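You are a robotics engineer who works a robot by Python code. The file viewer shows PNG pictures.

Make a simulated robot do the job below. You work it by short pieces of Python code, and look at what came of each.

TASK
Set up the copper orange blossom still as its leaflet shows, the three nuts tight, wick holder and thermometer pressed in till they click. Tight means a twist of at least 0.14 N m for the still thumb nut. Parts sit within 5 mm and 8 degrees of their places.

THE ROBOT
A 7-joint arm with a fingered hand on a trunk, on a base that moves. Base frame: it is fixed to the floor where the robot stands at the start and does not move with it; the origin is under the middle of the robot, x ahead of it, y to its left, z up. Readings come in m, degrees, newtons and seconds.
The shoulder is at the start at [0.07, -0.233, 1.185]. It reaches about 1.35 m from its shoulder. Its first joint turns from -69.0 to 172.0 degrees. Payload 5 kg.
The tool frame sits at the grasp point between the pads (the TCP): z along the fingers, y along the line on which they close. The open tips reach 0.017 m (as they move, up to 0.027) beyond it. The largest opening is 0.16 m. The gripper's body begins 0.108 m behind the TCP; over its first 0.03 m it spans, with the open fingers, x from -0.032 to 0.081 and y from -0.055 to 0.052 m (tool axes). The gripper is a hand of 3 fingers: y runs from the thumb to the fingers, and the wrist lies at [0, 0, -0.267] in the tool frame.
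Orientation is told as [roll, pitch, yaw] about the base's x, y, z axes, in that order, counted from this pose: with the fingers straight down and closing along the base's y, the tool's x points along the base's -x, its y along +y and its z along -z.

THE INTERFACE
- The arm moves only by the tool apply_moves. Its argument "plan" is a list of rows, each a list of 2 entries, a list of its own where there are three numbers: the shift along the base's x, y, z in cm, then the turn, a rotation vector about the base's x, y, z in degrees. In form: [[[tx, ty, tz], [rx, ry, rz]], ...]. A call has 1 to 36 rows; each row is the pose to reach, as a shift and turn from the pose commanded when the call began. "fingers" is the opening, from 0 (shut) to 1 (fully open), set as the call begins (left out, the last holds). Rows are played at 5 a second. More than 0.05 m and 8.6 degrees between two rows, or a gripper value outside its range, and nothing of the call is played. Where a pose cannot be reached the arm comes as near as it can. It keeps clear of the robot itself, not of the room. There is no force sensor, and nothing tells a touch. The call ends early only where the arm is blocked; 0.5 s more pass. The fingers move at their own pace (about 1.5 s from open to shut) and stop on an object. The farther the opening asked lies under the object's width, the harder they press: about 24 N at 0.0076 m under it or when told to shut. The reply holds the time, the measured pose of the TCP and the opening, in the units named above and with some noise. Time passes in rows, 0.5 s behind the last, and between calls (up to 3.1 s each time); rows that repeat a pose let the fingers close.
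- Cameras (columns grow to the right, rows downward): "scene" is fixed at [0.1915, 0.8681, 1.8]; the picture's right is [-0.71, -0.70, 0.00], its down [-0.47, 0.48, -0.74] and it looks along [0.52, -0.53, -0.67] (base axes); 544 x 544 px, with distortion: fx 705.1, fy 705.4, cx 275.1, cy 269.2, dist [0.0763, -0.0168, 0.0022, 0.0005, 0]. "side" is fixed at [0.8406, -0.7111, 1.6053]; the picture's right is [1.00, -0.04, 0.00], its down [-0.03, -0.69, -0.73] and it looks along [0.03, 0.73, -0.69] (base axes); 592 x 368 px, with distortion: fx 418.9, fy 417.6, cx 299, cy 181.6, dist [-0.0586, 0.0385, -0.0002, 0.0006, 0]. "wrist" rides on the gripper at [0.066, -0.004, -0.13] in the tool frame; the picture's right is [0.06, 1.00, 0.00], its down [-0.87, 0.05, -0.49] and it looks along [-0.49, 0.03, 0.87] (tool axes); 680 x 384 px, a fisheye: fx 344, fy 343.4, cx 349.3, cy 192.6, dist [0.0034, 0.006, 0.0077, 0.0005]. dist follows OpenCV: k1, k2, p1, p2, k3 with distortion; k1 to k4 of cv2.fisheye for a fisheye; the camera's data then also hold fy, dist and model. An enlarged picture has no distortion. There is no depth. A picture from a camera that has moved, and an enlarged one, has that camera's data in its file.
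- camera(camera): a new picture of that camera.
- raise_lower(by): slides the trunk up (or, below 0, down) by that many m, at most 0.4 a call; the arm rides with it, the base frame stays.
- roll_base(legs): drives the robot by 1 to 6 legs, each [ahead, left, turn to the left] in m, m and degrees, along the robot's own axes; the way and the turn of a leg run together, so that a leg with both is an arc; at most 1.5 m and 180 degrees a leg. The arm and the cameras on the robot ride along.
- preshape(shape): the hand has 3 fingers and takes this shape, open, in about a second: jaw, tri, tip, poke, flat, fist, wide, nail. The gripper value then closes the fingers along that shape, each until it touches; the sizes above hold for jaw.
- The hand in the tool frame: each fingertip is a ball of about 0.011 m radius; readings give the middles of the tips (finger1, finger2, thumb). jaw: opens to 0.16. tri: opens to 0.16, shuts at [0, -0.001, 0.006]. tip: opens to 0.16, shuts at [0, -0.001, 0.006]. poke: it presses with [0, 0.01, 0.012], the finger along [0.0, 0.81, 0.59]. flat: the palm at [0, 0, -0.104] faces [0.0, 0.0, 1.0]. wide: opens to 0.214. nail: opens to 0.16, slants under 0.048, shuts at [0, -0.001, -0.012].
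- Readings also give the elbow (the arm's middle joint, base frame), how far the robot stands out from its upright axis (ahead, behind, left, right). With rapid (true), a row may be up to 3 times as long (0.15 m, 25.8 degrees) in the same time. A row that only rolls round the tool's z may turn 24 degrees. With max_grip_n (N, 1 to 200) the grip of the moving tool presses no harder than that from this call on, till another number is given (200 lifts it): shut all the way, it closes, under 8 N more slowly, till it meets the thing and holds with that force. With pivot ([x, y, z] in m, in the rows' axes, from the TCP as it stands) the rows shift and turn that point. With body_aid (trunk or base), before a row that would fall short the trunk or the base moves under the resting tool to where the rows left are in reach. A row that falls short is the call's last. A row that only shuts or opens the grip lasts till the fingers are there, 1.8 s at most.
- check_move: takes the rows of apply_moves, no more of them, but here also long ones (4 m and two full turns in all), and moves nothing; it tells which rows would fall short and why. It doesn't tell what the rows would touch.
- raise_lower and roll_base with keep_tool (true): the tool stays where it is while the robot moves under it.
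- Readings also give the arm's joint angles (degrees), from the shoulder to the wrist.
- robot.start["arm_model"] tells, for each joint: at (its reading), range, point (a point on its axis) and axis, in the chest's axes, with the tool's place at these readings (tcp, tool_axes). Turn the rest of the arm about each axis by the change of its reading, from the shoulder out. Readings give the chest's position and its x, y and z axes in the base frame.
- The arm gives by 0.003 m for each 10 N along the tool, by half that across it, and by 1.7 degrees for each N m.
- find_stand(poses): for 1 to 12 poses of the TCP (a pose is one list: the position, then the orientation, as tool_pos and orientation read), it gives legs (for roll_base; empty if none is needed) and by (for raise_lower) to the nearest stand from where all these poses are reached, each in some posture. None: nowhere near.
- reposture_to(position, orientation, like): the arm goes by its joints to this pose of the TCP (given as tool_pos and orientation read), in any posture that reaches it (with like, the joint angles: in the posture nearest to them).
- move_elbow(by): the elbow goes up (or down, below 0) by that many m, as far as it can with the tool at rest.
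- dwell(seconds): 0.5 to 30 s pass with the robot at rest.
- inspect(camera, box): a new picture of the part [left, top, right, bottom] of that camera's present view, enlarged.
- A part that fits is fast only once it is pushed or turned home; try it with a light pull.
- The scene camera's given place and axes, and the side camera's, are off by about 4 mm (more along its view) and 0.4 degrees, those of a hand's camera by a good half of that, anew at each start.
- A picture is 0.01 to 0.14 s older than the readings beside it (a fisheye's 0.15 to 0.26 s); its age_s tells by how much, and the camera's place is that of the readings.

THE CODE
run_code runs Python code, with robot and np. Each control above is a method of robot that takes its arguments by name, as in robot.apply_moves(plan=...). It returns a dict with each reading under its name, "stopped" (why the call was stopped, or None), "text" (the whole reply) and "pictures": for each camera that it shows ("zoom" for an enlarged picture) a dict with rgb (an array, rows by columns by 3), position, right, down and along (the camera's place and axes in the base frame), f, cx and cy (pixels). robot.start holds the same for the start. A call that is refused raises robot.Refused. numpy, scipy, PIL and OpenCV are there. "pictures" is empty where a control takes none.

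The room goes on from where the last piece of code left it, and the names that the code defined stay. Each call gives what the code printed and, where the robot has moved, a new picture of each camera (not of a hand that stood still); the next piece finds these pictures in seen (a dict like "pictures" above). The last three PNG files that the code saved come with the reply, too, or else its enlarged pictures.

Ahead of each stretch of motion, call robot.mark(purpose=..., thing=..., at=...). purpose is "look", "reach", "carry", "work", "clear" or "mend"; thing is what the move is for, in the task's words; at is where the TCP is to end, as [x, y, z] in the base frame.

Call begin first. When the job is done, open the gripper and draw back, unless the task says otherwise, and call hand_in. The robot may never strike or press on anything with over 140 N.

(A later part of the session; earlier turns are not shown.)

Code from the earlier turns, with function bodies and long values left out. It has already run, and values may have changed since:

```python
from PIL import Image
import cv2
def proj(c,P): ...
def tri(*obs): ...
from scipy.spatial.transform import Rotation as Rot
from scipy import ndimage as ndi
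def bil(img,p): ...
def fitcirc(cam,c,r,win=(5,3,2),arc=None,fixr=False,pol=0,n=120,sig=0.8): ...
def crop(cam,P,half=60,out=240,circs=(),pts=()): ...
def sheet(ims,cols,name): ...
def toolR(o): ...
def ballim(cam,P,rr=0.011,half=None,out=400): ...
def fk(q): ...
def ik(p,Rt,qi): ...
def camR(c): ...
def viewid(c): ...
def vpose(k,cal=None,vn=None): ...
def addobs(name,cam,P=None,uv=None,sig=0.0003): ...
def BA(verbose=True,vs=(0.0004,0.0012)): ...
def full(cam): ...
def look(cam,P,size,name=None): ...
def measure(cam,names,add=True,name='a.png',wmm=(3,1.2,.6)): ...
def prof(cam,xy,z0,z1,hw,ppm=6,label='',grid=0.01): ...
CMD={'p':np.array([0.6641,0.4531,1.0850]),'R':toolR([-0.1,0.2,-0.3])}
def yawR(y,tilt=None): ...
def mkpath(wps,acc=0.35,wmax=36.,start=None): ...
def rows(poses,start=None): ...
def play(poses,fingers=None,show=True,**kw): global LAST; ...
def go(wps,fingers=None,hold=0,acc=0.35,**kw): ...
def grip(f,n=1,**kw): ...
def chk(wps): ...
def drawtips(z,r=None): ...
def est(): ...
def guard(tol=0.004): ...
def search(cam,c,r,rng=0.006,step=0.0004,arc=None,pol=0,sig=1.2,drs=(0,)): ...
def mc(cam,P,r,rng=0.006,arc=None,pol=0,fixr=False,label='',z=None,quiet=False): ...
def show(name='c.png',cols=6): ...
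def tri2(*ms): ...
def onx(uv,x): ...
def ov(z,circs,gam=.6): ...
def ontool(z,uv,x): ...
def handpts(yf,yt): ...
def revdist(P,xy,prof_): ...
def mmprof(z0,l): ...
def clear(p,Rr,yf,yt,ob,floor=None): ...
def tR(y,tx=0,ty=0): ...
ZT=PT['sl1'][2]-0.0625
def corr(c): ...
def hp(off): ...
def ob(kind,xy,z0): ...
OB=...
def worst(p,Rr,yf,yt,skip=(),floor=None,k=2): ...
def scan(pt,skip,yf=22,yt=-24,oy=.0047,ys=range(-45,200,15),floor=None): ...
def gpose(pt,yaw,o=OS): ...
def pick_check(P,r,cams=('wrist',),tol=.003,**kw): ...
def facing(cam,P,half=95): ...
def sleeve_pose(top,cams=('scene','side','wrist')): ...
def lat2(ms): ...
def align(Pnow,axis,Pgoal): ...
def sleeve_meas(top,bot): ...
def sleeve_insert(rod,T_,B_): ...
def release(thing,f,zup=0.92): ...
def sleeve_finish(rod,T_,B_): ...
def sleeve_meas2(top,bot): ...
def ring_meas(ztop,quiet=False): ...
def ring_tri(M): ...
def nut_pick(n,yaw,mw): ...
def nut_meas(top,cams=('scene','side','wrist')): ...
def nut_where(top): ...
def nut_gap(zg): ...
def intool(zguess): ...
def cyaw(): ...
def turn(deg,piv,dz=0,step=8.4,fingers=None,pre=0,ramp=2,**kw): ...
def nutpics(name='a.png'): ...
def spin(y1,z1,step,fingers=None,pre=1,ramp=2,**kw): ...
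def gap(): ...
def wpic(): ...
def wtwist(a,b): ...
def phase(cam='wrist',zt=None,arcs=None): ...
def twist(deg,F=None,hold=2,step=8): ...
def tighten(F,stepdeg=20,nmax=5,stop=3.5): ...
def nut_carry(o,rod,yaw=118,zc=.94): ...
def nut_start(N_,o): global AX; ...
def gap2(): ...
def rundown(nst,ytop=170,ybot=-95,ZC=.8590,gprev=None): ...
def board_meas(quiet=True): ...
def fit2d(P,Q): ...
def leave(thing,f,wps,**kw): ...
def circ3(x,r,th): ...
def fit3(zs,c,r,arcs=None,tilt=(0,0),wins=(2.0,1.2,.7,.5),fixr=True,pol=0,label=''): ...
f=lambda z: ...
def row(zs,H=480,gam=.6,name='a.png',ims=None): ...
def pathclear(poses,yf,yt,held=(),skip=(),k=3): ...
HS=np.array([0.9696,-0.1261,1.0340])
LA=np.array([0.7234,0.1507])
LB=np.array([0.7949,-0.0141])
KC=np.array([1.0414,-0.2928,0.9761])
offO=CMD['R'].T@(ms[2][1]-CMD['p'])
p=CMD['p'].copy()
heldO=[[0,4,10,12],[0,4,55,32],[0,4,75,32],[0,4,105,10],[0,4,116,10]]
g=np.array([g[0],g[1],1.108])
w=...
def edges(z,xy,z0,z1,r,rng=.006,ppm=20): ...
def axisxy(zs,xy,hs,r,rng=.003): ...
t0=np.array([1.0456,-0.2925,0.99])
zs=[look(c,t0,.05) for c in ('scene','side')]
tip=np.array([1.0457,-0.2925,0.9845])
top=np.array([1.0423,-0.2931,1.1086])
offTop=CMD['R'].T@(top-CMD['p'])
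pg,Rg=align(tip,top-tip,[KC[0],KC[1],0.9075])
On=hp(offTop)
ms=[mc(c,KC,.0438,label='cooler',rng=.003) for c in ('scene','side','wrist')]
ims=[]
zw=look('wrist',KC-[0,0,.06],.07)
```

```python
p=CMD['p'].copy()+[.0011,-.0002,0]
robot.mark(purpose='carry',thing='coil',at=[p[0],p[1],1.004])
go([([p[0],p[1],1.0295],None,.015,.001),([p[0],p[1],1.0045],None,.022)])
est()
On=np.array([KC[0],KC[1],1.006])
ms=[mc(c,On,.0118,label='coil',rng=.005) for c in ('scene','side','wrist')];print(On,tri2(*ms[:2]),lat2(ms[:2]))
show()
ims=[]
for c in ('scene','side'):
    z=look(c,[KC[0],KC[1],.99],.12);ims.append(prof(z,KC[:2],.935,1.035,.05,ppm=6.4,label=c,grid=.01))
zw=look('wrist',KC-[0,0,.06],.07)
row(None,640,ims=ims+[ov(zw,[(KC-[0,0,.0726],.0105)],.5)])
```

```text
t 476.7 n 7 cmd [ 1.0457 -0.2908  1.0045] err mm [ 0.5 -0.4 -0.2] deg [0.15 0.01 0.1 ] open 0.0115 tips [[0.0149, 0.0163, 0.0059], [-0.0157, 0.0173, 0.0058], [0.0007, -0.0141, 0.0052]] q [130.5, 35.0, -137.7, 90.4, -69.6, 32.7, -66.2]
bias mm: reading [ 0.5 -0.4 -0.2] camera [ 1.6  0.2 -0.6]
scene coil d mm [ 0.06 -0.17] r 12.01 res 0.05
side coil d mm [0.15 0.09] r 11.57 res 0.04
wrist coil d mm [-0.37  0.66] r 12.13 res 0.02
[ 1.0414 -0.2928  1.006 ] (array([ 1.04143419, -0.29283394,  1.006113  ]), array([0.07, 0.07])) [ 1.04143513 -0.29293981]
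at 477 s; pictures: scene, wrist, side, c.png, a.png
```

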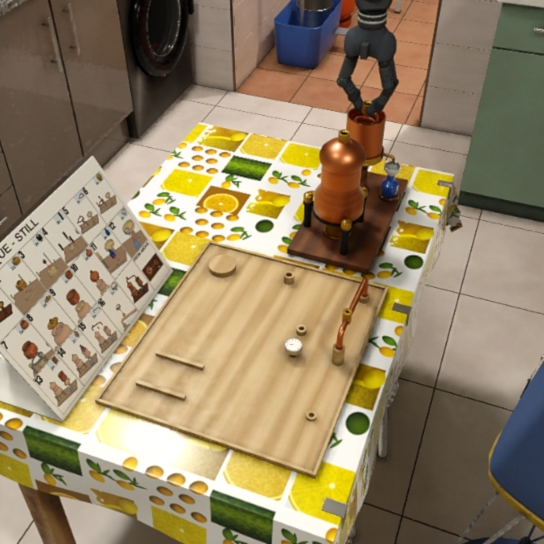

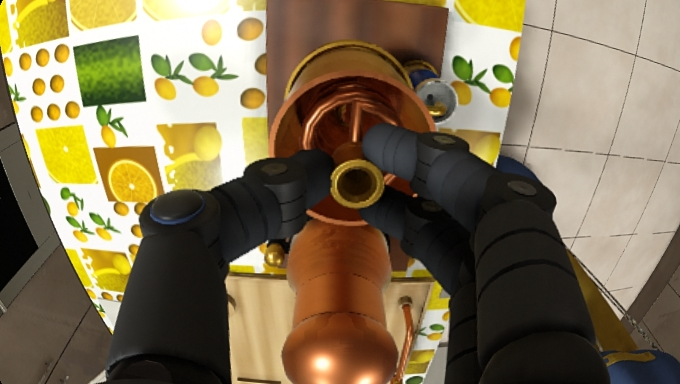

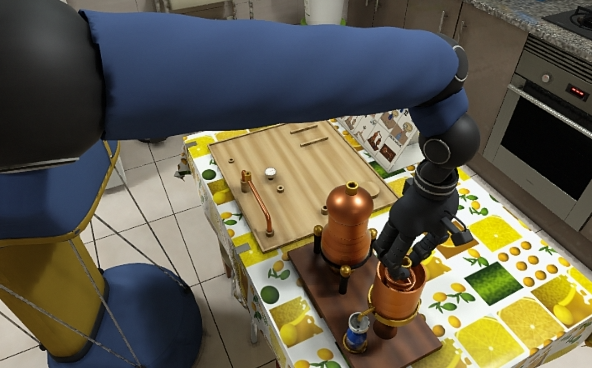

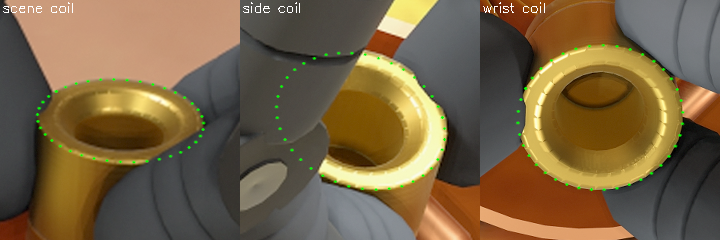

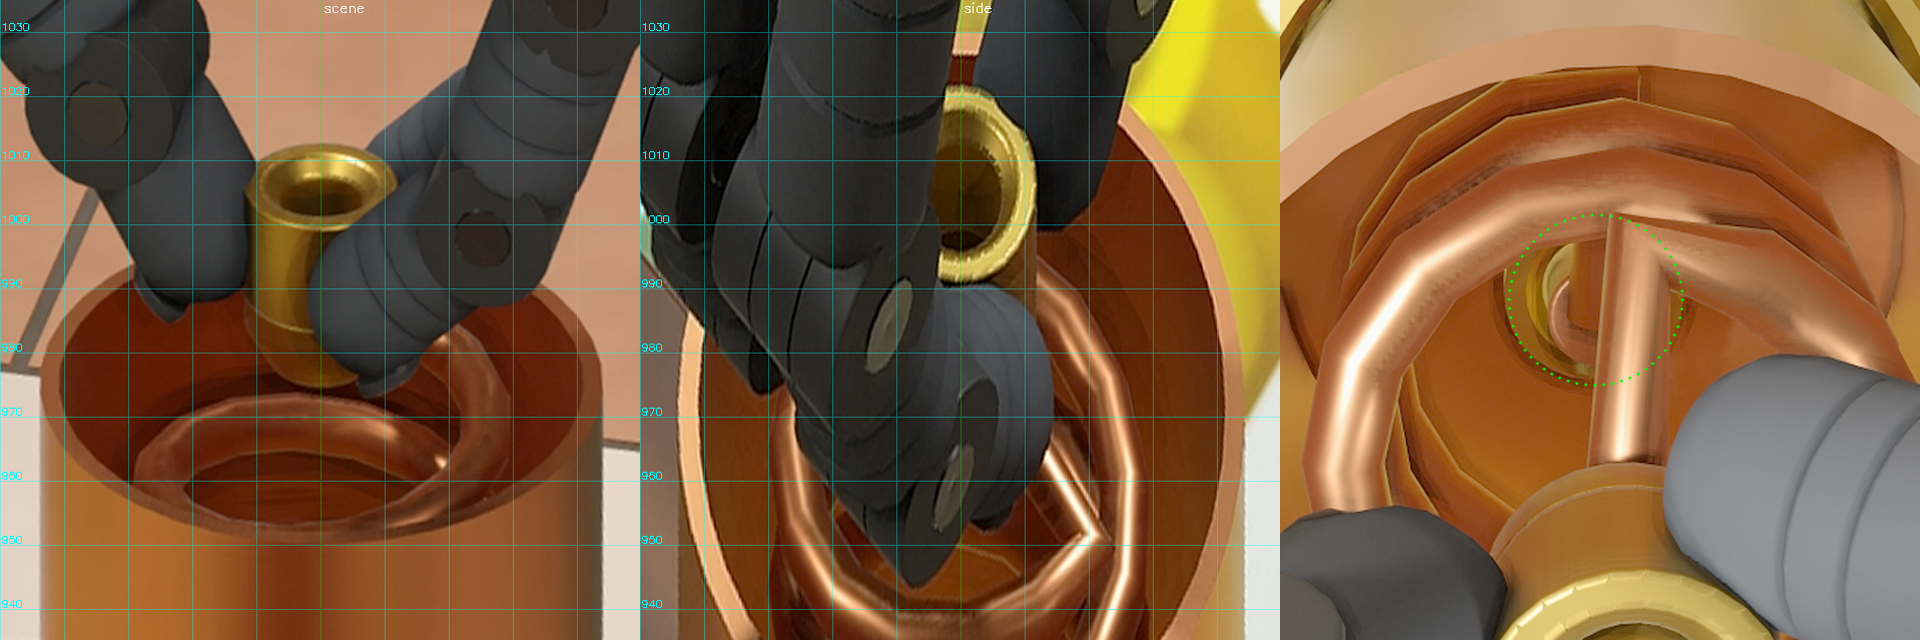

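```python
p=CMD['p'].copy()
robot.mark(purpose='work',thing='coil',at=[p[0],p[1],1.002])
go([([p[0],p[1],1.002],None,.02)])
est()
On=np.array([KC[0],KC[1],1.005])
ms=[mc(c,On,.0118,label='coil',rng=.005) for c in ('scene','side','wrist')];print(On,tri2(*ms[:2]),lat2(ms[:2]))
show()
```

```text
t 477.3 n 1 cmd [ 1.0457 -0.2908  1.002 ] err mm [ 0.6 -0.1  2.1] deg [0.15 0.01 0.1 ] open 0.0116 tips [[0.0149, 0.0163, 0.0059], [-0.0157, 0.0173, 0.0058], [0.0007, -0.0141, 0.0052]] q [130.4, 35.0, -137.7, 90.3, -69.5, 32.6, -66.2]
bias mm: reading [ 0.6 -0.1  2.1] camera [1.6 0.6 1.4]
scene coil d mm [ 1.05 -1.19] r 12.01 res 0.06
side coil d mm [0.75 0.37] r 11.6 res 0.04
wrist coil d mm [0.05 0.1 ] r 12.01 res 0.02
[ 1.0414 -0.2928  1.005 ] (array([ 1.04181561, -0.29299103,  1.005714  ]), array([0.1, 0.1])) [ 1.04181675 -0.29313111]
at 477 s; pictures: scene, wrist, side, c.png
```

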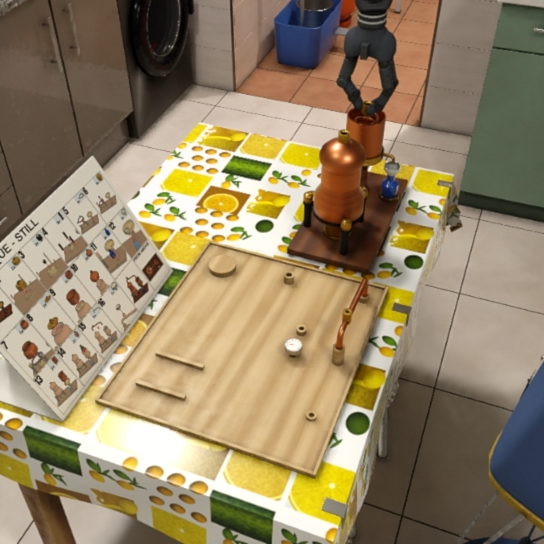

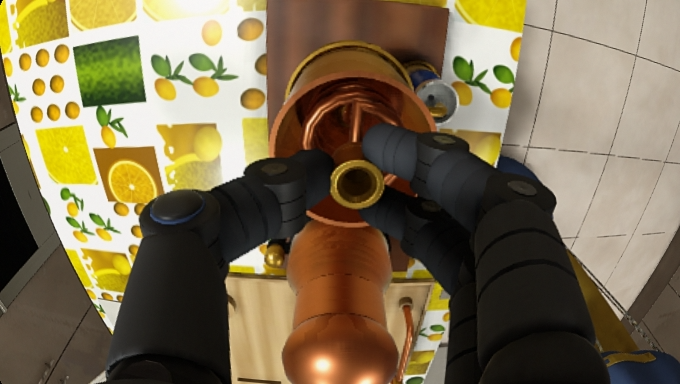

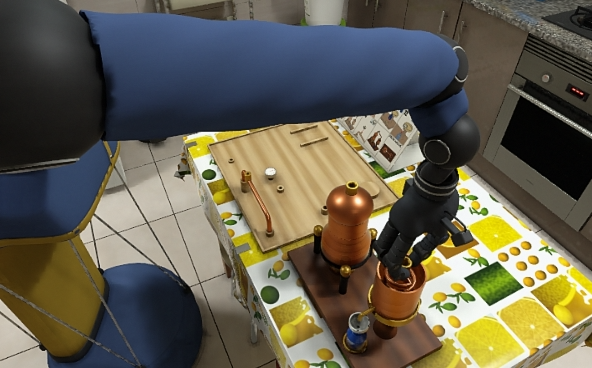

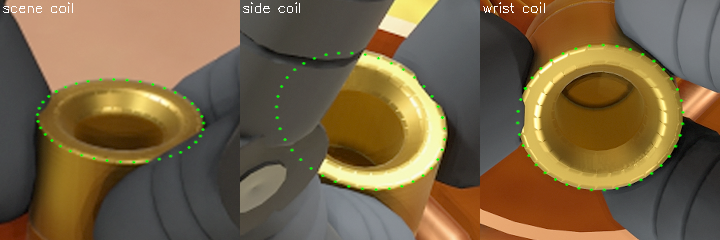

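```python
CS=np.array([1.0416,-0.2929,1.0057])
e=(LB-LA)/np.linalg.norm(LB-LA);E3=np.r_[e,0];N3=np.array([e[1],-e[0],0]);print(np.degrees(np.arctan2(e[1],e[0])),np.linalg.norm(LB-LA))
def tubefit(zs,P,dirv,r=.006,rng=.004,L=.01):
    """centre of a straight tube near P (direction dirv) from its outlines in the pictures zs"""
    dirv=dirv/np.linalg.norm(dirv);Am=[dirv];bv=[0];rs=[]
    for z in zs:
        v=P-z['position'];uu=np.cross(dirv,v);uu/=np.linalg.norm(uu)
        s=np.arange(-(r+rng+.002),r+rng+.002,5e-5);h=np.linspace(-L,L,40)
        Q=P+s[None,:,None]*uu+h[:,None,None]*dirv
        im=bil(np.sqrt(z['rgb'].astype(np.float32)+8),proj(z,Q.reshape(-1,3)).reshape(len(h),len(s),2)).mean(0)
        g=np.linalg.norm(np.gradient(ndi.gaussian_filter1d(im,3,axis=0),axis=0),axis=1)
        b=max(((np.sqrt(np.interp(o-r-dr,s,g)*np.interp(o+r+dr,s,g)),o,r+dr) for o in np.arange(-rng,rng,5e-5) for dr in np.arange(-3e-4,3.1e-4,1e-4)))
        Am.append(uu);bv.append(b[1]);rs.append(round(b[2]*1e3,1))
    return P+np.linalg.lstsq(np.array(Am),np.array(bv),rcond=None)[0],rs
run=[]
for s in (.07,.09,.11,.13,.15):
    P=np.r_[LA,0]+E3*s+[0,0,.836-(s-.04)*.13]
    zs=[look(c,P,.05) for c in ('scene','side')]
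    q,rs=tubefit(zs,P,E3+[0,0,-.13]);run.append((s,q[2],(q-np.r_[LA,0])@N3));print(s,q.round(4),'side off mm',round(run[-1][2]*1e3,2),rs)
pf=np.polyfit([r[0] for r in run],[r[1] for r in run],1);print(pf,np.degrees(np.arctan(pf[0])))
PS=np.array([0.7395,0.1142,0.8548])
ms=[mc(c,PS,.009,label='sock',rng=.003) for c in ('scene','side')];print(tri2(*ms),lat2(ms));show()
```

```text
-66.54594428719336 0.17964211644266498
0.07 [0.751  0.0866 0.8302] side off mm 0.19 [np.float64(5.8), np.float64(5.7)]
0.09 [0.7588 0.068  0.8294] side off mm 0.48 [np.float64(5.8), np.float64(5.7)]
0.11 [0.7676 0.0505 0.8233] side off mm -0.69 [np.float64(5.7), np.float64(5.7)]
0.13 [0.7743 0.0306 0.8278] side off mm 1.07 [np.float64(5.8), np.float64(5.7)]
0.15 [0.7825 0.0123 0.8253] side off mm 0.88 [np.float64(5.8), np.float64(5.8)]
[-0.05671762  0.83341815] -3.2462022703512012
scene sock d mm [-0.54  0.37] r 8.98 res 0.07
side sock d mm [-0.26  0.05] r 8.95 res 0.05
(array([0.73914943, 0.11442025, 0.85460422]), array([0.07, 0.07])) [0.73924961 0.11416803]
at 477 s; pictures: c.png
```

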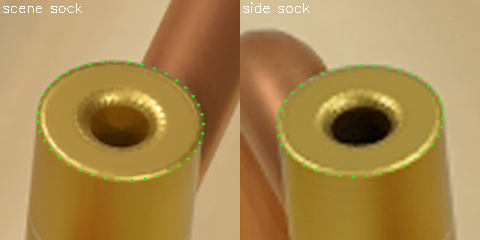

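```python
for c in ('scene','side'):
    run=[]
    for s in (.07,.09,.11,.13,.15):
        P=np.r_[LA,0]+E3*s+[0,0,.836-(s-.04)*.13];z=look(c,P,.05)
        dv=E3+[0,0,-.13];q,rs=tubefit([z],P,dv,r=.0058)
        uu=np.cross(dv,P-z['position']);uu/=np.linalg.norm(uu);dz=((q-P)@uu)/uu[2];run.append((s,P[2]+dz))
    pf=np.polyfit(*zip(*run),1);print(c,np.round(run,4).tolist(),pf,np.degrees(np.arctan(pf[0])),'sens',uu[2].round(2))
z=look('side',np.r_[LA,.81]+E3*.09,.2)
ppm=8;a,b=np.meshgrid(np.arange(-.02,.2,1e-3/ppm),np.arange(.865,.75,-1e-3/ppm));Q=np.r_[LA,0]+a[...,None]*E3+b[...,None]*np.array([0,0,1.])
pp=proj(z,Q.reshape(-1,3)).reshape(*a.shape,2).astype(np.float32);im=cv2.remap(z['rgb'],pp[...,0],pp[...,1],cv2.INTER_CUBIC)
for h in np.arange(.76,.865,.01): y=int((.865-h)*1e3*ppm);cv2.line(im,(0,y),(im.shape[1],y),(0,255,255),1);cv2.putText(im,'%d'%round(h*1e3),(1,y-2),0,.4,(0,255,255),1)
for s in np.arange(0,.2,.02): x=int((s+.02)*1e3*ppm);cv2.line(im,(x,0),(x,im.shape[0]),(0,255,255),1)
Image.fromarray(im).save('a.png')
z=look('side',np.r_[LA,.81]+E3*.09,.2,'b.png')
```

```text
scene [[0.07, 0.8293], [0.09, 0.8274], [0.11, 0.8269], [0.13, 0.8235], [0.15, 0.8217]] [-0.0961181   0.83632948] -5.490295163248386 sens 0.24
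side [[0.07, 0.8294], [0.09, 0.8276], [0.11, 0.8258], [0.13, 0.8239], [0.15, 0.8221]] [-0.0918397   0.83585756] -5.247307334018876 sens 0.26
at 477 s; pictures: a.png, b.png
```

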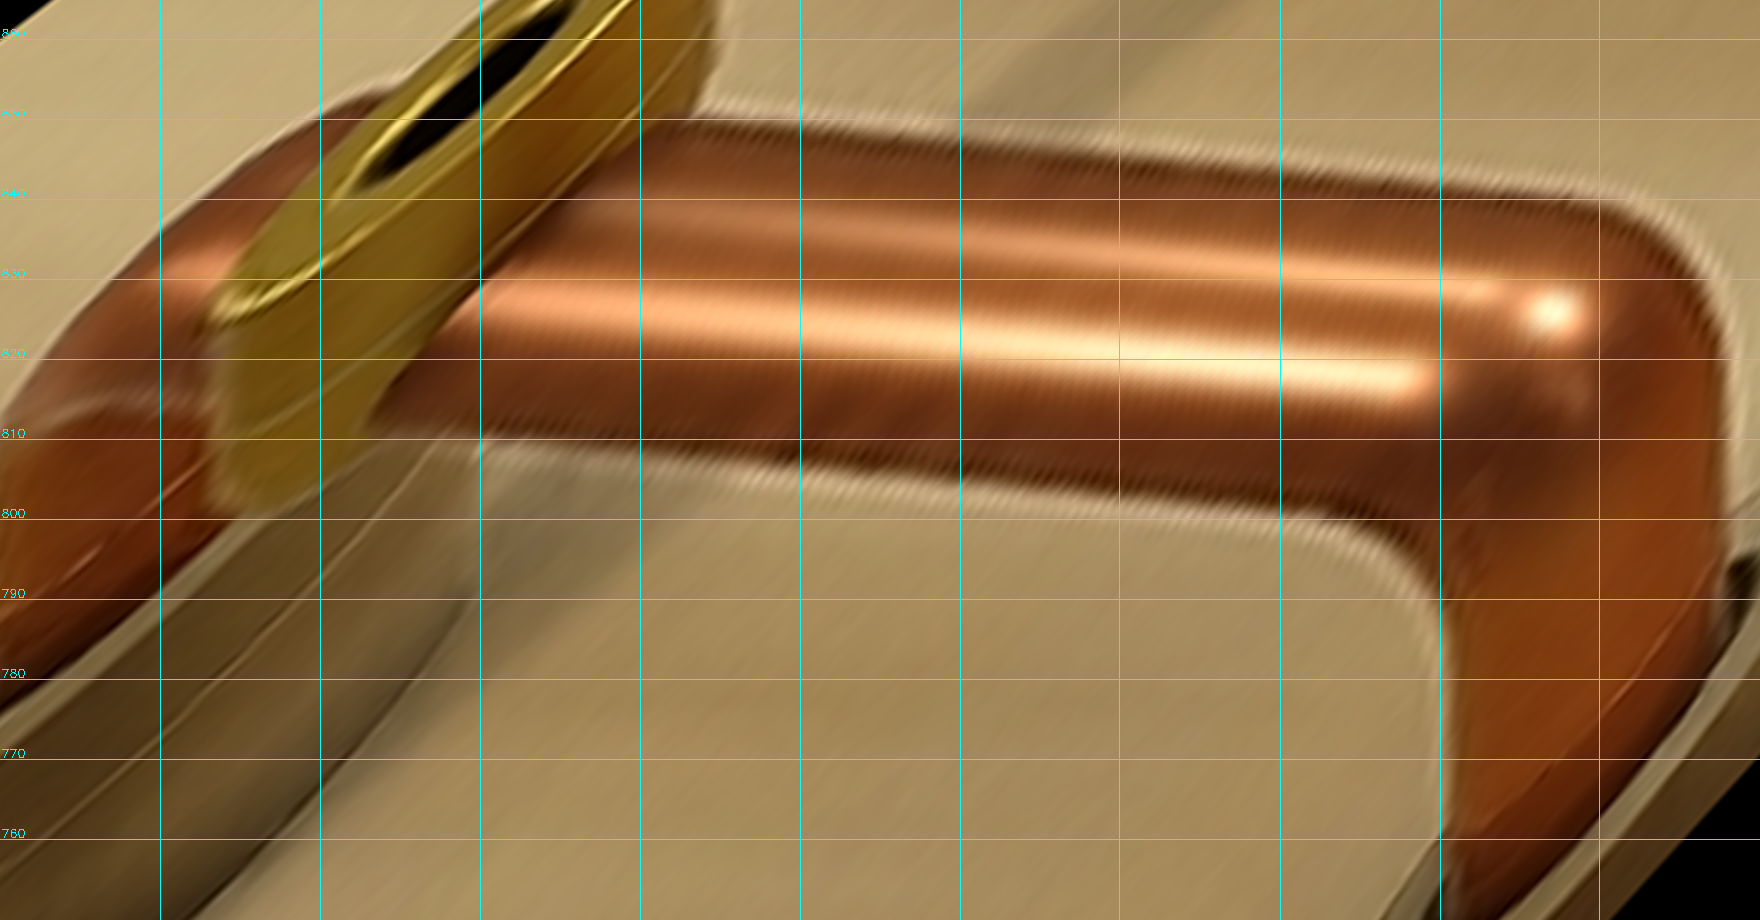

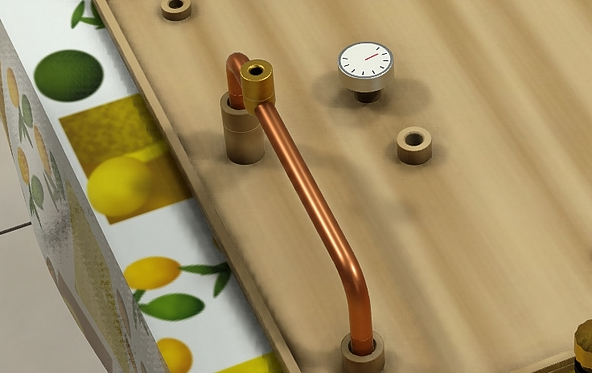

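```python
OB['coil']=(CS[:2].copy(),[(0,.9),(.03,.9001),(.03,.977),(.012,.9771),(.012,1.0057),(0,1.00571)])
for k in range(19):
    s=k*.01
    if k!=4: OB['pipe%d'%k]=(LA+e*s,[(0,ZT),(.006,ZT+1e-6),(.006,.842-.093*s),(0,.842001-.093*s)])
RP=Rot.from_rotvec(np.cross([0,0,1.],E3)*np.radians(5.3)).as_matrix()@yawR(113.45);print(RP[:,0],RP[:,1])
SG=.088;PG=np.r_[LA,0]+E3*SG+[0,0,.836-.093*SG]
gP=PG-RP@np.array([0,-.0008,.0053])+[-.001,.001,0]
p=CMD['p'].copy()
release('coil',.21,1.085)
robot.mark(purpose='reach',thing='pipe',at=gP.tolist())
w=[([p[0],p[1],1.025],None,.08,.005),([p[0],p[1],1.085],None,.16,.04),([0.88,-0.08,1.08],113,.25,.08),([gP[0],gP[1],0.95],RP,.25,.05),([gP[0],gP[1],0.868],None,.14)]
assert pathclear(mkpath(w),27,-29,k=4)>2
chk(w)
go(w,max_grip_n=22)
est()
ms=[mc(c,CS,.0118,label='coil',rng=.004) for c in ('scene','side')];print(tri2(*ms),lat2(ms))
ms=[mc(c,HS,.0118,label='hel',rng=.004) for c in ('scene','side')];print(tri2(*ms),lat2(ms))
PS=np.array([0.7392,0.1143,0.8546])
m=mc('wrist',PS,.009,label='sock',rng=.004)
for s in (.088,.12,.15):
    P=np.r_[LA,0]+E3*s+[0,0,.836-.093*s];z=look('wrist',P,.05);q,rs=tubefit([z],P,E3+[0,0,-.093],r=.0058);print(s,'side off mm',round((q-P)@N3*1e3,2),rs)
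show()
```

```text
[ 0.396247   -0.91348563 -0.09237059] [-9.17407579e-01 -3.97948909e-01  6.53850209e-06]
t 478.4 n 1 cmd [ 1.0457 -0.2908  1.002 ] err mm [ 1.7 -1.7 -0.2] deg [ 0.11  0.1  -0.09] open 0.0339 tips [[0.0153, 0.0279, 0.0057], [-0.015, 0.0272, 0.0061], [-0.0001, -0.0278, 0.0051]] q [130.2, 35.0, -137.7, 90.3, -69.5, 32.5, -66.2]
path clearance [('coil', 4.3), ('cooler', 7.6), ('pipe4', 24.0), ('pipe7', 25.1)]
every row is in reach
fingertips at the last pose, as now bent (base frame): [[0.739, 0.046, 0.861], [0.727, 0.073, 0.864], [0.784, 0.081, 0.863]]
t 482.7 n 19 cmd [0.7569 0.0702 0.868 ] err mm [0.4 0.5 1.8] deg [0.01 0.22 0.07] open 0.0339 tips [[0.0153, 0.0279, 0.0057], [-0.015, 0.0272, 0.0061], [-0.0001, -0.0278, 0.0051]] q [118.8, 21.8, -117.9, 129.2, -55.8, 11.7, -9.3]
bias mm: reading [0.4 0.5 1.8] camera [0.2 1.4 1.3]
scene coil d mm [ 0.27 -0.02] r 11.37 res 0.11
side coil d mm [-0.15  0.31] r 12.01 res 0.02
(array([ 1.04151973, -0.29262542,  1.00586809]), array([0.13, 0.13])) [ 1.04151805 -0.29244153]
scene hel d mm [ 0.28 -0.01] r 11.74 res 0.07
side hel d mm [0.21 0.09] r 11.54 res 0.07
(array([ 0.96981528, -0.12604586,  1.03404596]), array([0.01, 0.01])) [ 0.96981086 -0.12602429]
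wrist sock d mm [ 0.97 -0.46] r 8.75 res 0.05
0.088 side off mm -0.95 [np.float64(5.7)]
0.12 side off mm -0.9 [np.float64(5.8)]
0.15 side off mm -1.0 [np.float64(5.8)]
at 483 s; pictures: scene, wrist, side, c.png
```

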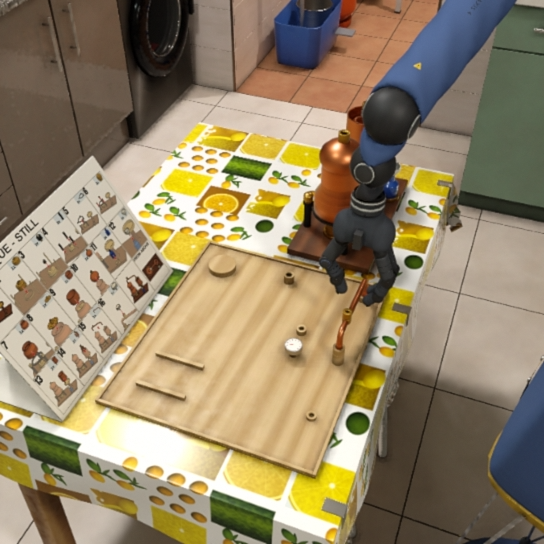

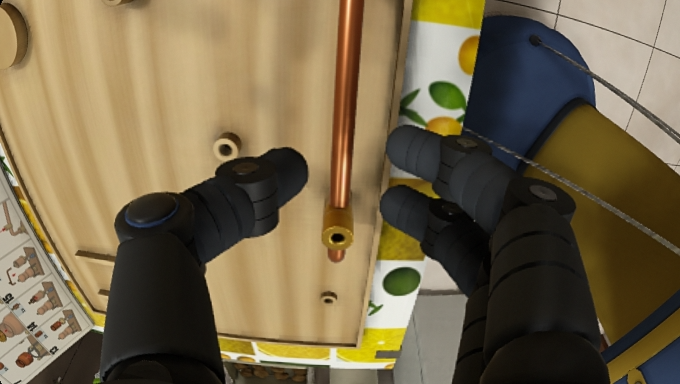

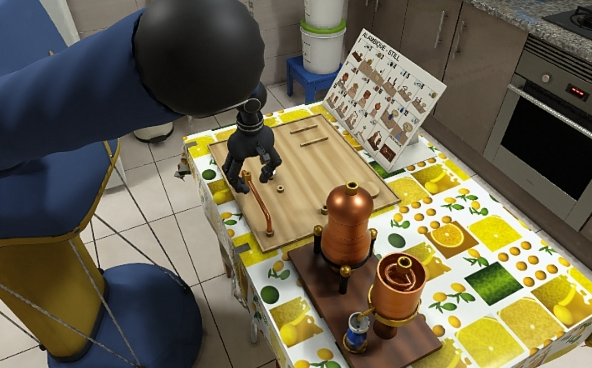

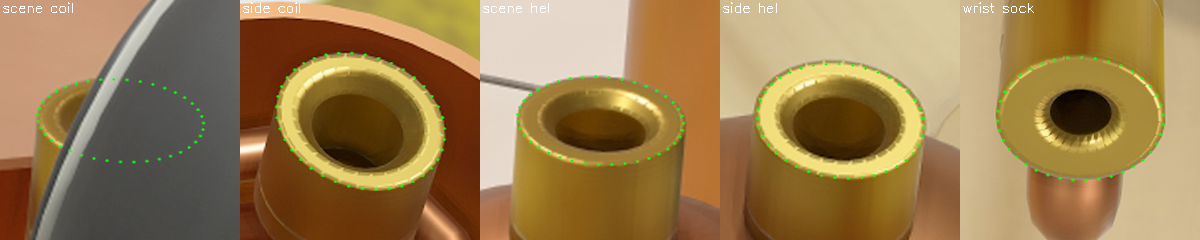

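```python
CS=np.array([1.0415,-0.2926,1.0058]);HS=np.array([0.9698,-0.1260,1.0340])
gP=PG-RP@np.array([0,-.0008,.0053])-N3*.0004-[0,0,.001]
robot.mark(purpose='reach',thing='pipe',at=gP.tolist())
go([(gP,None,.07)])
guard()
m=pick_check(PS,.0089)
P=PG;z=look('wrist',P+E3*.03,.05);q,rs=tubefit([z],P+E3*.03-[0,0,.0028],E3+[0,0,-.093],r=.0058);print('side off mm',round((q-P)@N3*1e3,2),rs)
grip(0,max_grip_n=22)
est()
ms=[mc(c,PS,.009,label='sock',rng=.004) for c in ('scene','side','wrist')];print(tri2(*ms[:2]))
show()
zs=[look(c,PG,.09) for c in ('scene','side','wrist')]
row(None,640,ims=[drawtips(z) for z in zs])
```

```text
t 484.0 n 4 cmd [0.7583 0.0694 0.8321] err mm [ 1.6  0.3 -0.2] deg [-0.17  0.14  0.17] open 0.0339 tips [[0.0153, 0.0279, 0.0057], [-0.015, 0.0272, 0.0061], [-0.0001, -0.0278, 0.0051]] q [115.6, 21.0, -120.0, 128.3, -54.8, 7.9, -10.4]
wrist check d mm [-0.36  1.24] r 9.06 res 0.05
side off mm -0.25 [np.float64(5.8)]
t 485.5 n 1 cmd [0.7583 0.0694 0.8321] err mm [ 1.7  0.1 -0.4] deg [-0.08  0.18  0.17] open 0.0092 tips [[0.015, 0.0158, 0.0058], [-0.0153, 0.0156, 0.0052], [-0.0003, -0.0137, 0.0036]] q [115.6, 21.1, -119.9, 128.3, -54.8, 7.9, -10.4]
bias mm: reading [ 1.7  0.1 -0.4] camera [ 2.8  1.2 -1.9]
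scene sock d mm [-1.75 -1.04] r 8.95 res 0.08
side sock d mm [-1.97 -0.58] r 9.05 res 0.04
wrist sock d mm [-2.14 -0.36] r 8.97 res 0.05
(array([0.73728273, 0.11345809, 0.85485213]), array([0.02, 0.02]))
at 486 s; pictures: scene, wrist, side, c.png, a.png
```

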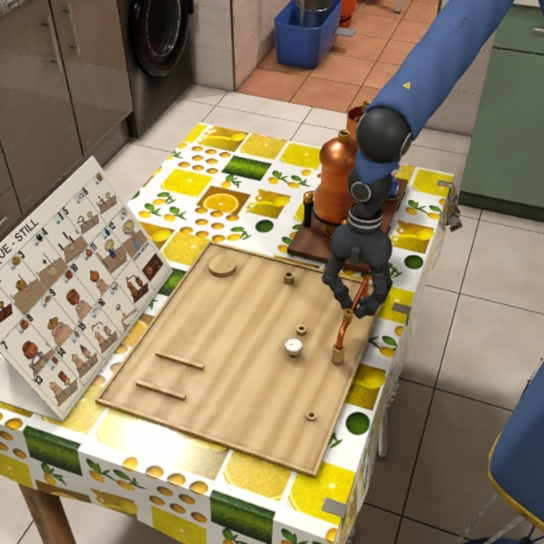

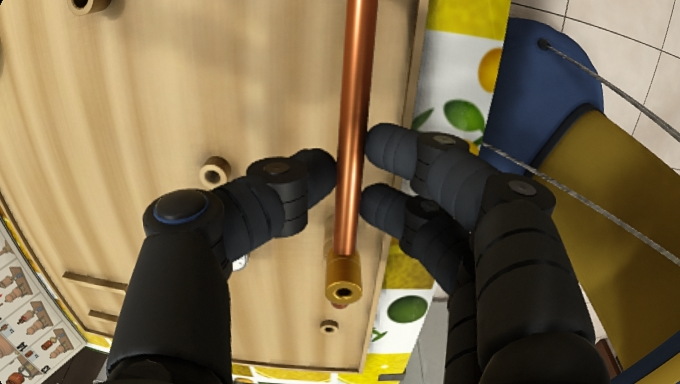

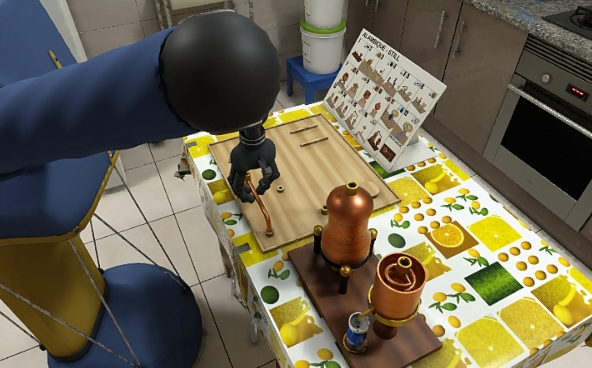

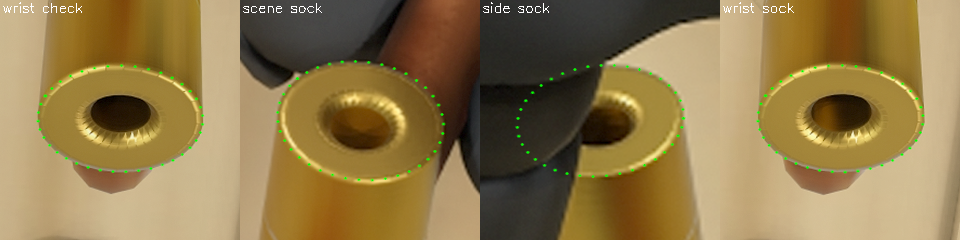

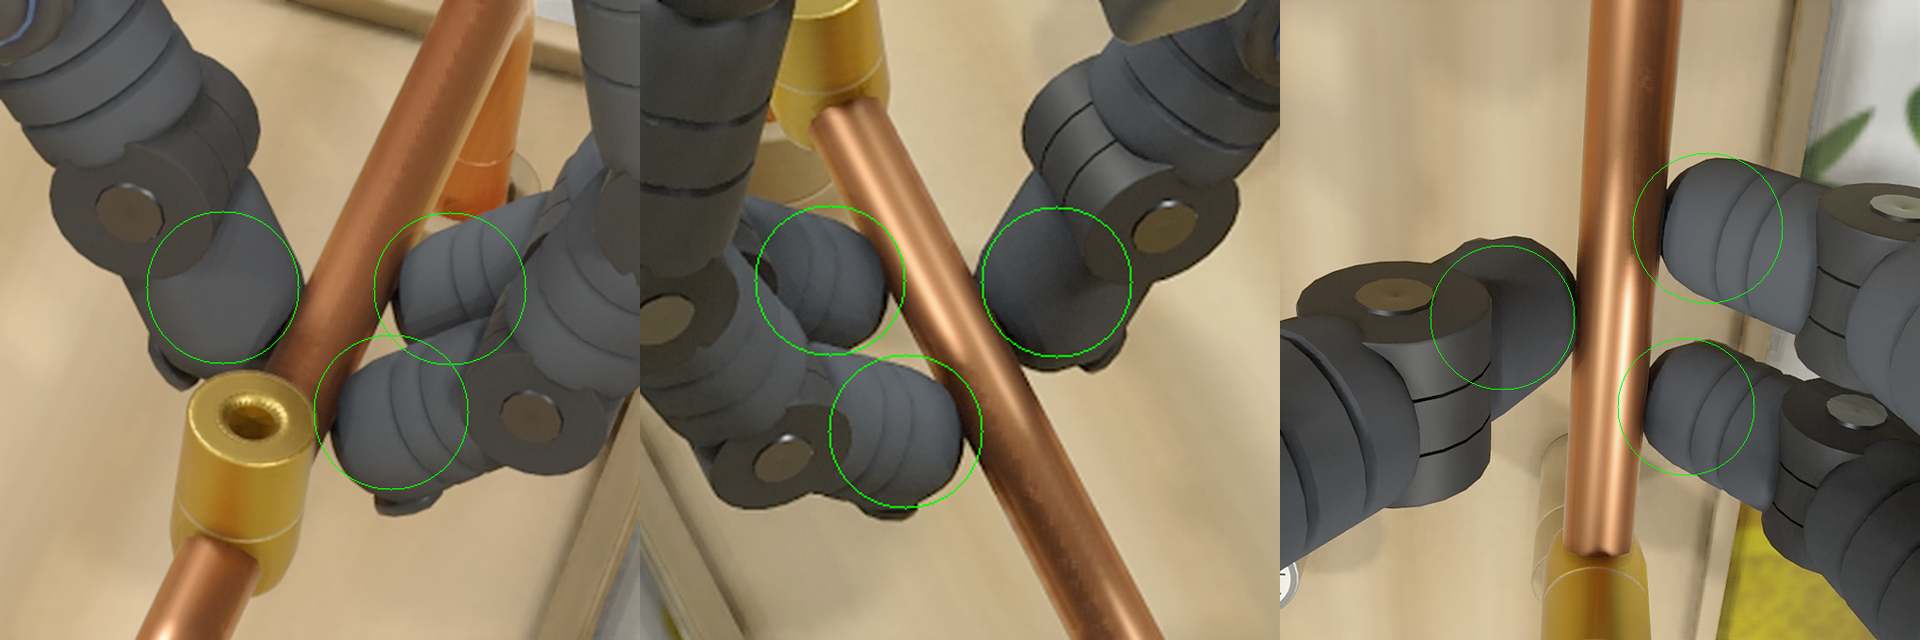

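```python
for k in range(19): OB.pop('pipe%d'%k,None)
p=CMD['p'].copy();Rh=CMD['R'].copy()
tl=lambda P: Rh.T@(np.array(P)-p)
offA=tl(np.r_[LA,.782]);offBb=tl(np.r_[LB,.757]);offPS=tl([0.7373,0.1135,0.8548])
heldP=[list(tl(np.r_[LA,h])*1e3)+[6] for h in (.786,.80,.82)]+[list(tl(np.r_[LB,h])*1e3)+[6] for h in (.762,.78,.80)]
dxy=(HS+CS)[:2]/2-(LA+LB)/2
g=np.array([p[0]+dxy[0],p[1]+dxy[1],1.093])
robot.mark(purpose='carry',thing='pipe',at=[g[0],g[1],1.065])
w=[([p[0],p[1],0.858],None,.05,.001),([p[0],p[1],1.06],None,.16,.08),([0.88,-0.07,1.12],None,.18,.06),([g[0],g[1],1.115],None,.18,.012),(g,None,.06)]
assert pathclear(mkpath(w),16,-15,heldP,k=4)>4
chk(w)
go(w)
est()
Pn=hp(offPS)
ms=[mc(c,Pn,.009,label='sock',rng=.005) for c in ('scene','side','wrist')];print(Pn,tri2(*ms[:2]),lat2(ms[:2]))
show()
ims=[]
for S_ in (HS,CS):
    for c in ('scene','side'):
        z=look(c,S_+[0,0,.02],.075);ims.append(prof(z,S_[:2],S_[2]-.02,S_[2]+.06,.02,ppm=12,label=c,grid=.005))
sheet(ims,4,'a.png')
```

```text
path clearance [('still', 5.9), ('coil', 11.2), ('cooler', 40.7), ('thermo', 63.7)]
every row is in reach
fingertips at the last pose, as now bent (base frame): [[0.997, -0.229, 1.086], [0.985, -0.201, 1.089], [1.018, -0.203, 1.089]]
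t 490.9 n 24 cmd [ 1.0048 -0.2082  1.093 ] err mm [ 2.6 -0.5  1.4] deg [-0.12  0.27  0.18] open 0.0091 tips [[0.0157, 0.0158, 0.0053], [-0.0153, 0.0156, 0.0052], [-0.0001, -0.0124, 0.004]] q [135.9, 34.4, -132.2, 95.0, -71.5, 39.6, -60.5]
bias mm: reading [ 2.6 -0.5  1.4] camera [0.2 1.5 0.1]
scene sock d mm [ 0.57 -2.68] r 8.66 res 0.08
side sock d mm [-4.94 -1.74] r 8.64 res 0.12
wrist sock d mm [-1.82  1.26] r 8.9 res 0.11
[ 0.9838     -0.1641      1.11570665] (array([ 0.9806762 , -0.16473032,  1.116325  ]), array([2.09, 2.09])) [ 0.98003895 -0.16116313]
at 491 s; pictures: scene, wrist, side, c.png, a.png
```

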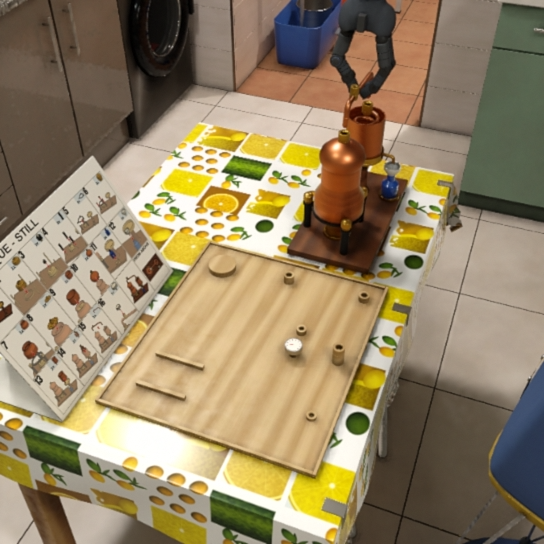

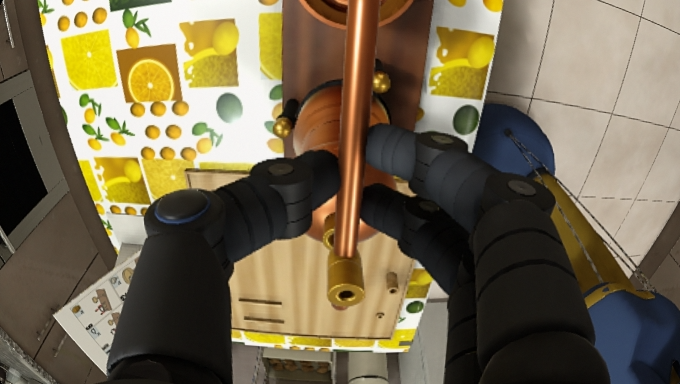

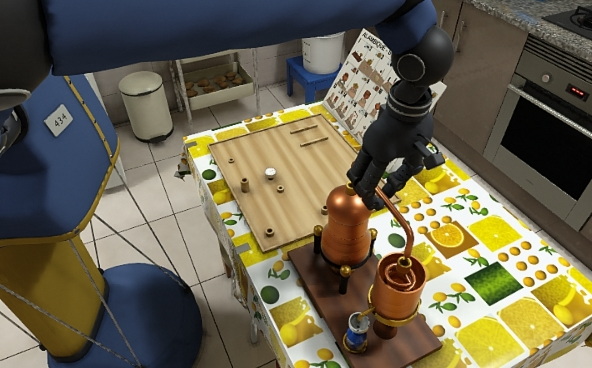

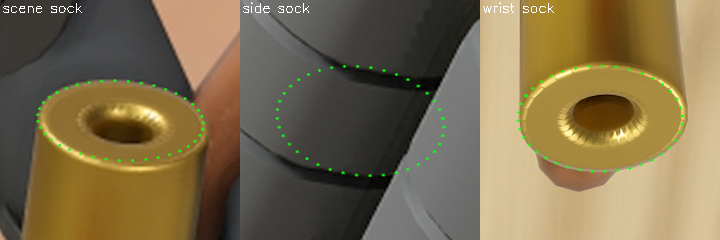

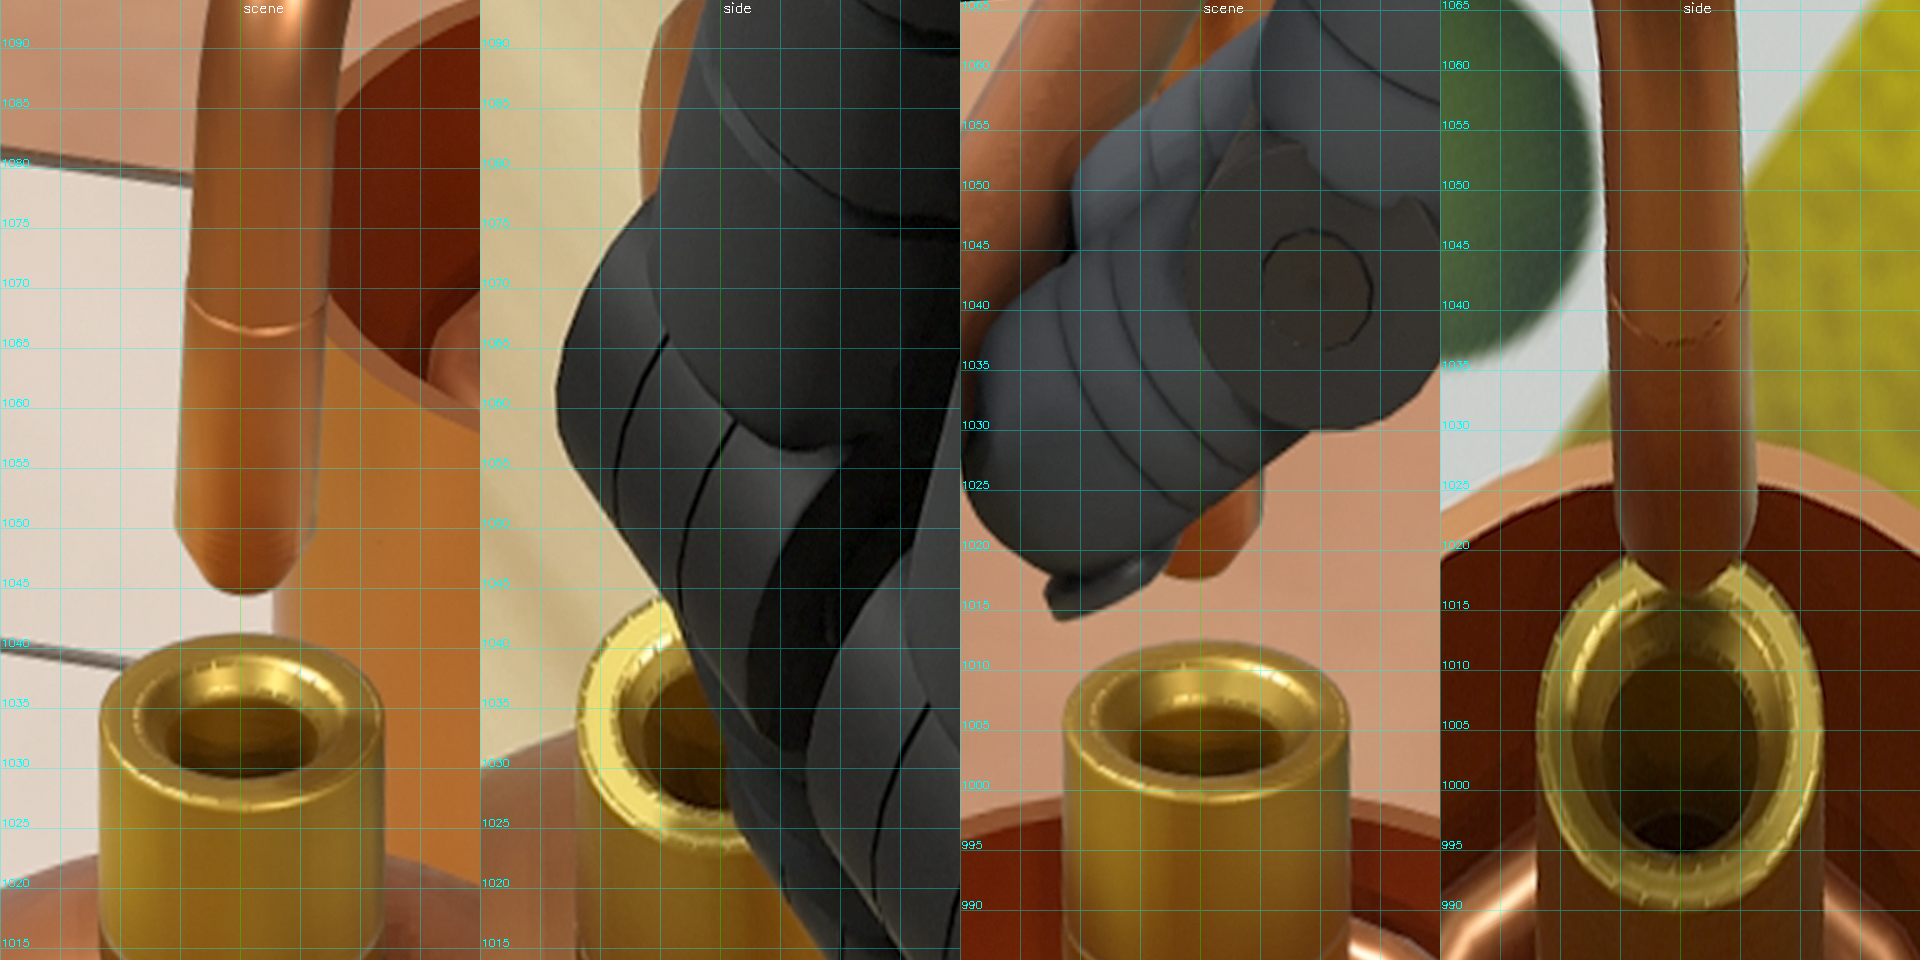

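```python
es=(CS-HS)*[1,1,0];es/=np.linalg.norm(es);ns=np.array([es[1],-es[0],0])
tA=HS*[1,1,0]+es*.00135+ns*0+[0,0,1.0465];tB=CS*[1,1,0]+es*(-.00026)+ns*(-.00107)+[0,0,1.0195]
axis=np.array([0,0,1.])+ns*np.tan(np.radians(3.1))-es*np.tan(np.radians(.45));axis/=np.linalg.norm(axis)
mid=(tA+tB)/2;goal=(HS+CS)/2+[0,0,.002]
v=np.cross(axis,[0,0,1.]);R1=Rot.from_rotvec(v/np.linalg.norm(v)*np.arcsin(np.linalg.norm(v))).as_matrix()
d1=R1@(tB-tA);dyaw=np.arctan2(es[1],es[0])-np.arctan2(d1[1],d1[0]);R1=Rot.from_rotvec([0,0,dyaw]).as_matrix()@R1;print('yaw',np.degrees(dyaw),(R1@(tB-tA)).round(4),(CS-HS).round(4))
offTA=CMD['R'].T@(tA-CMD['p']);offTB=CMD['R'].T@(tB-CMD['p'])
pg=goal+R1@(CMD['p']-mid);Rg=R1@CMD['R']
robot.mark(purpose='carry',thing='pipe',at=[pg[0],pg[1],pg[2]-.02])
go([(pg,Rg,.025)])
est()
ims=[]
for S_ in (HS,CS):
    for c in ('scene','side'):
        z=look(c,S_+[0,0,.02],.075);ims.append(prof(z,S_[:2],S_[2]-.02,S_[2]+.06,.02,ppm=12,label=c,grid=.005))
        o=[edges(z,S_,S_[2]+a,S_[2]+b,.0059,.003) for a,b in ((.010,.018),(.03,.038))];o0=edges(z,S_,S_[2]-.014,S_[2]-.004,.0119,.002)
        print(c,'socket',round(o0[0]*1e3,2),round(o0[2]*1e3,1),'leg low/high',[(round(k[0]*1e3,2),round(k[2]*1e3,1)) for k in o])
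sheet(ims,4,'a.png')
```

```text
yaw 0.1371536791736427 [ 0.071  -0.1649 -0.0284] [ 0.0717 -0.1666 -0.0282]
t 492.0 n 3 cmd [ 1.0072 -0.2071  1.0819] err mm [ 1.7 -0.9  0.8] deg [-0.04 -0.03  0.01] open 0.0091 tips [[0.0157, 0.0158, 0.0053], [-0.0153, 0.0156, 0.0052], [-0.0001, -0.0124, 0.004]] q [134.5, 32.4, -133.1, 92.7, -72.8, 41.8, -62.1]
bias mm: reading [ 1.7 -0.9  0.8] camera [2.2 0.  0. ]
scene socket 0.15 11.9 leg low/high [(np.float64(-1.2), np.float64(5.9)), (np.float64(-1.35), np.float64(5.7))]
side socket 1.45 11.7 leg low/high [(np.float64(1.2), np.float64(5.9)), (np.float64(1.65), np.float64(6.0))]
scene socket 0.3 11.9 leg low/high [(np.float64(0.45), np.float64(5.5)), (np.float64(-2.15), np.float64(6.2))]
side socket 0.05 12.0 leg low/high [(np.float64(-1.3), np.float64(6.0)), (np.float64(-0.95), np.float64(5.9))]
at 492 s; pictures: scene, wrist, side, a.png
```

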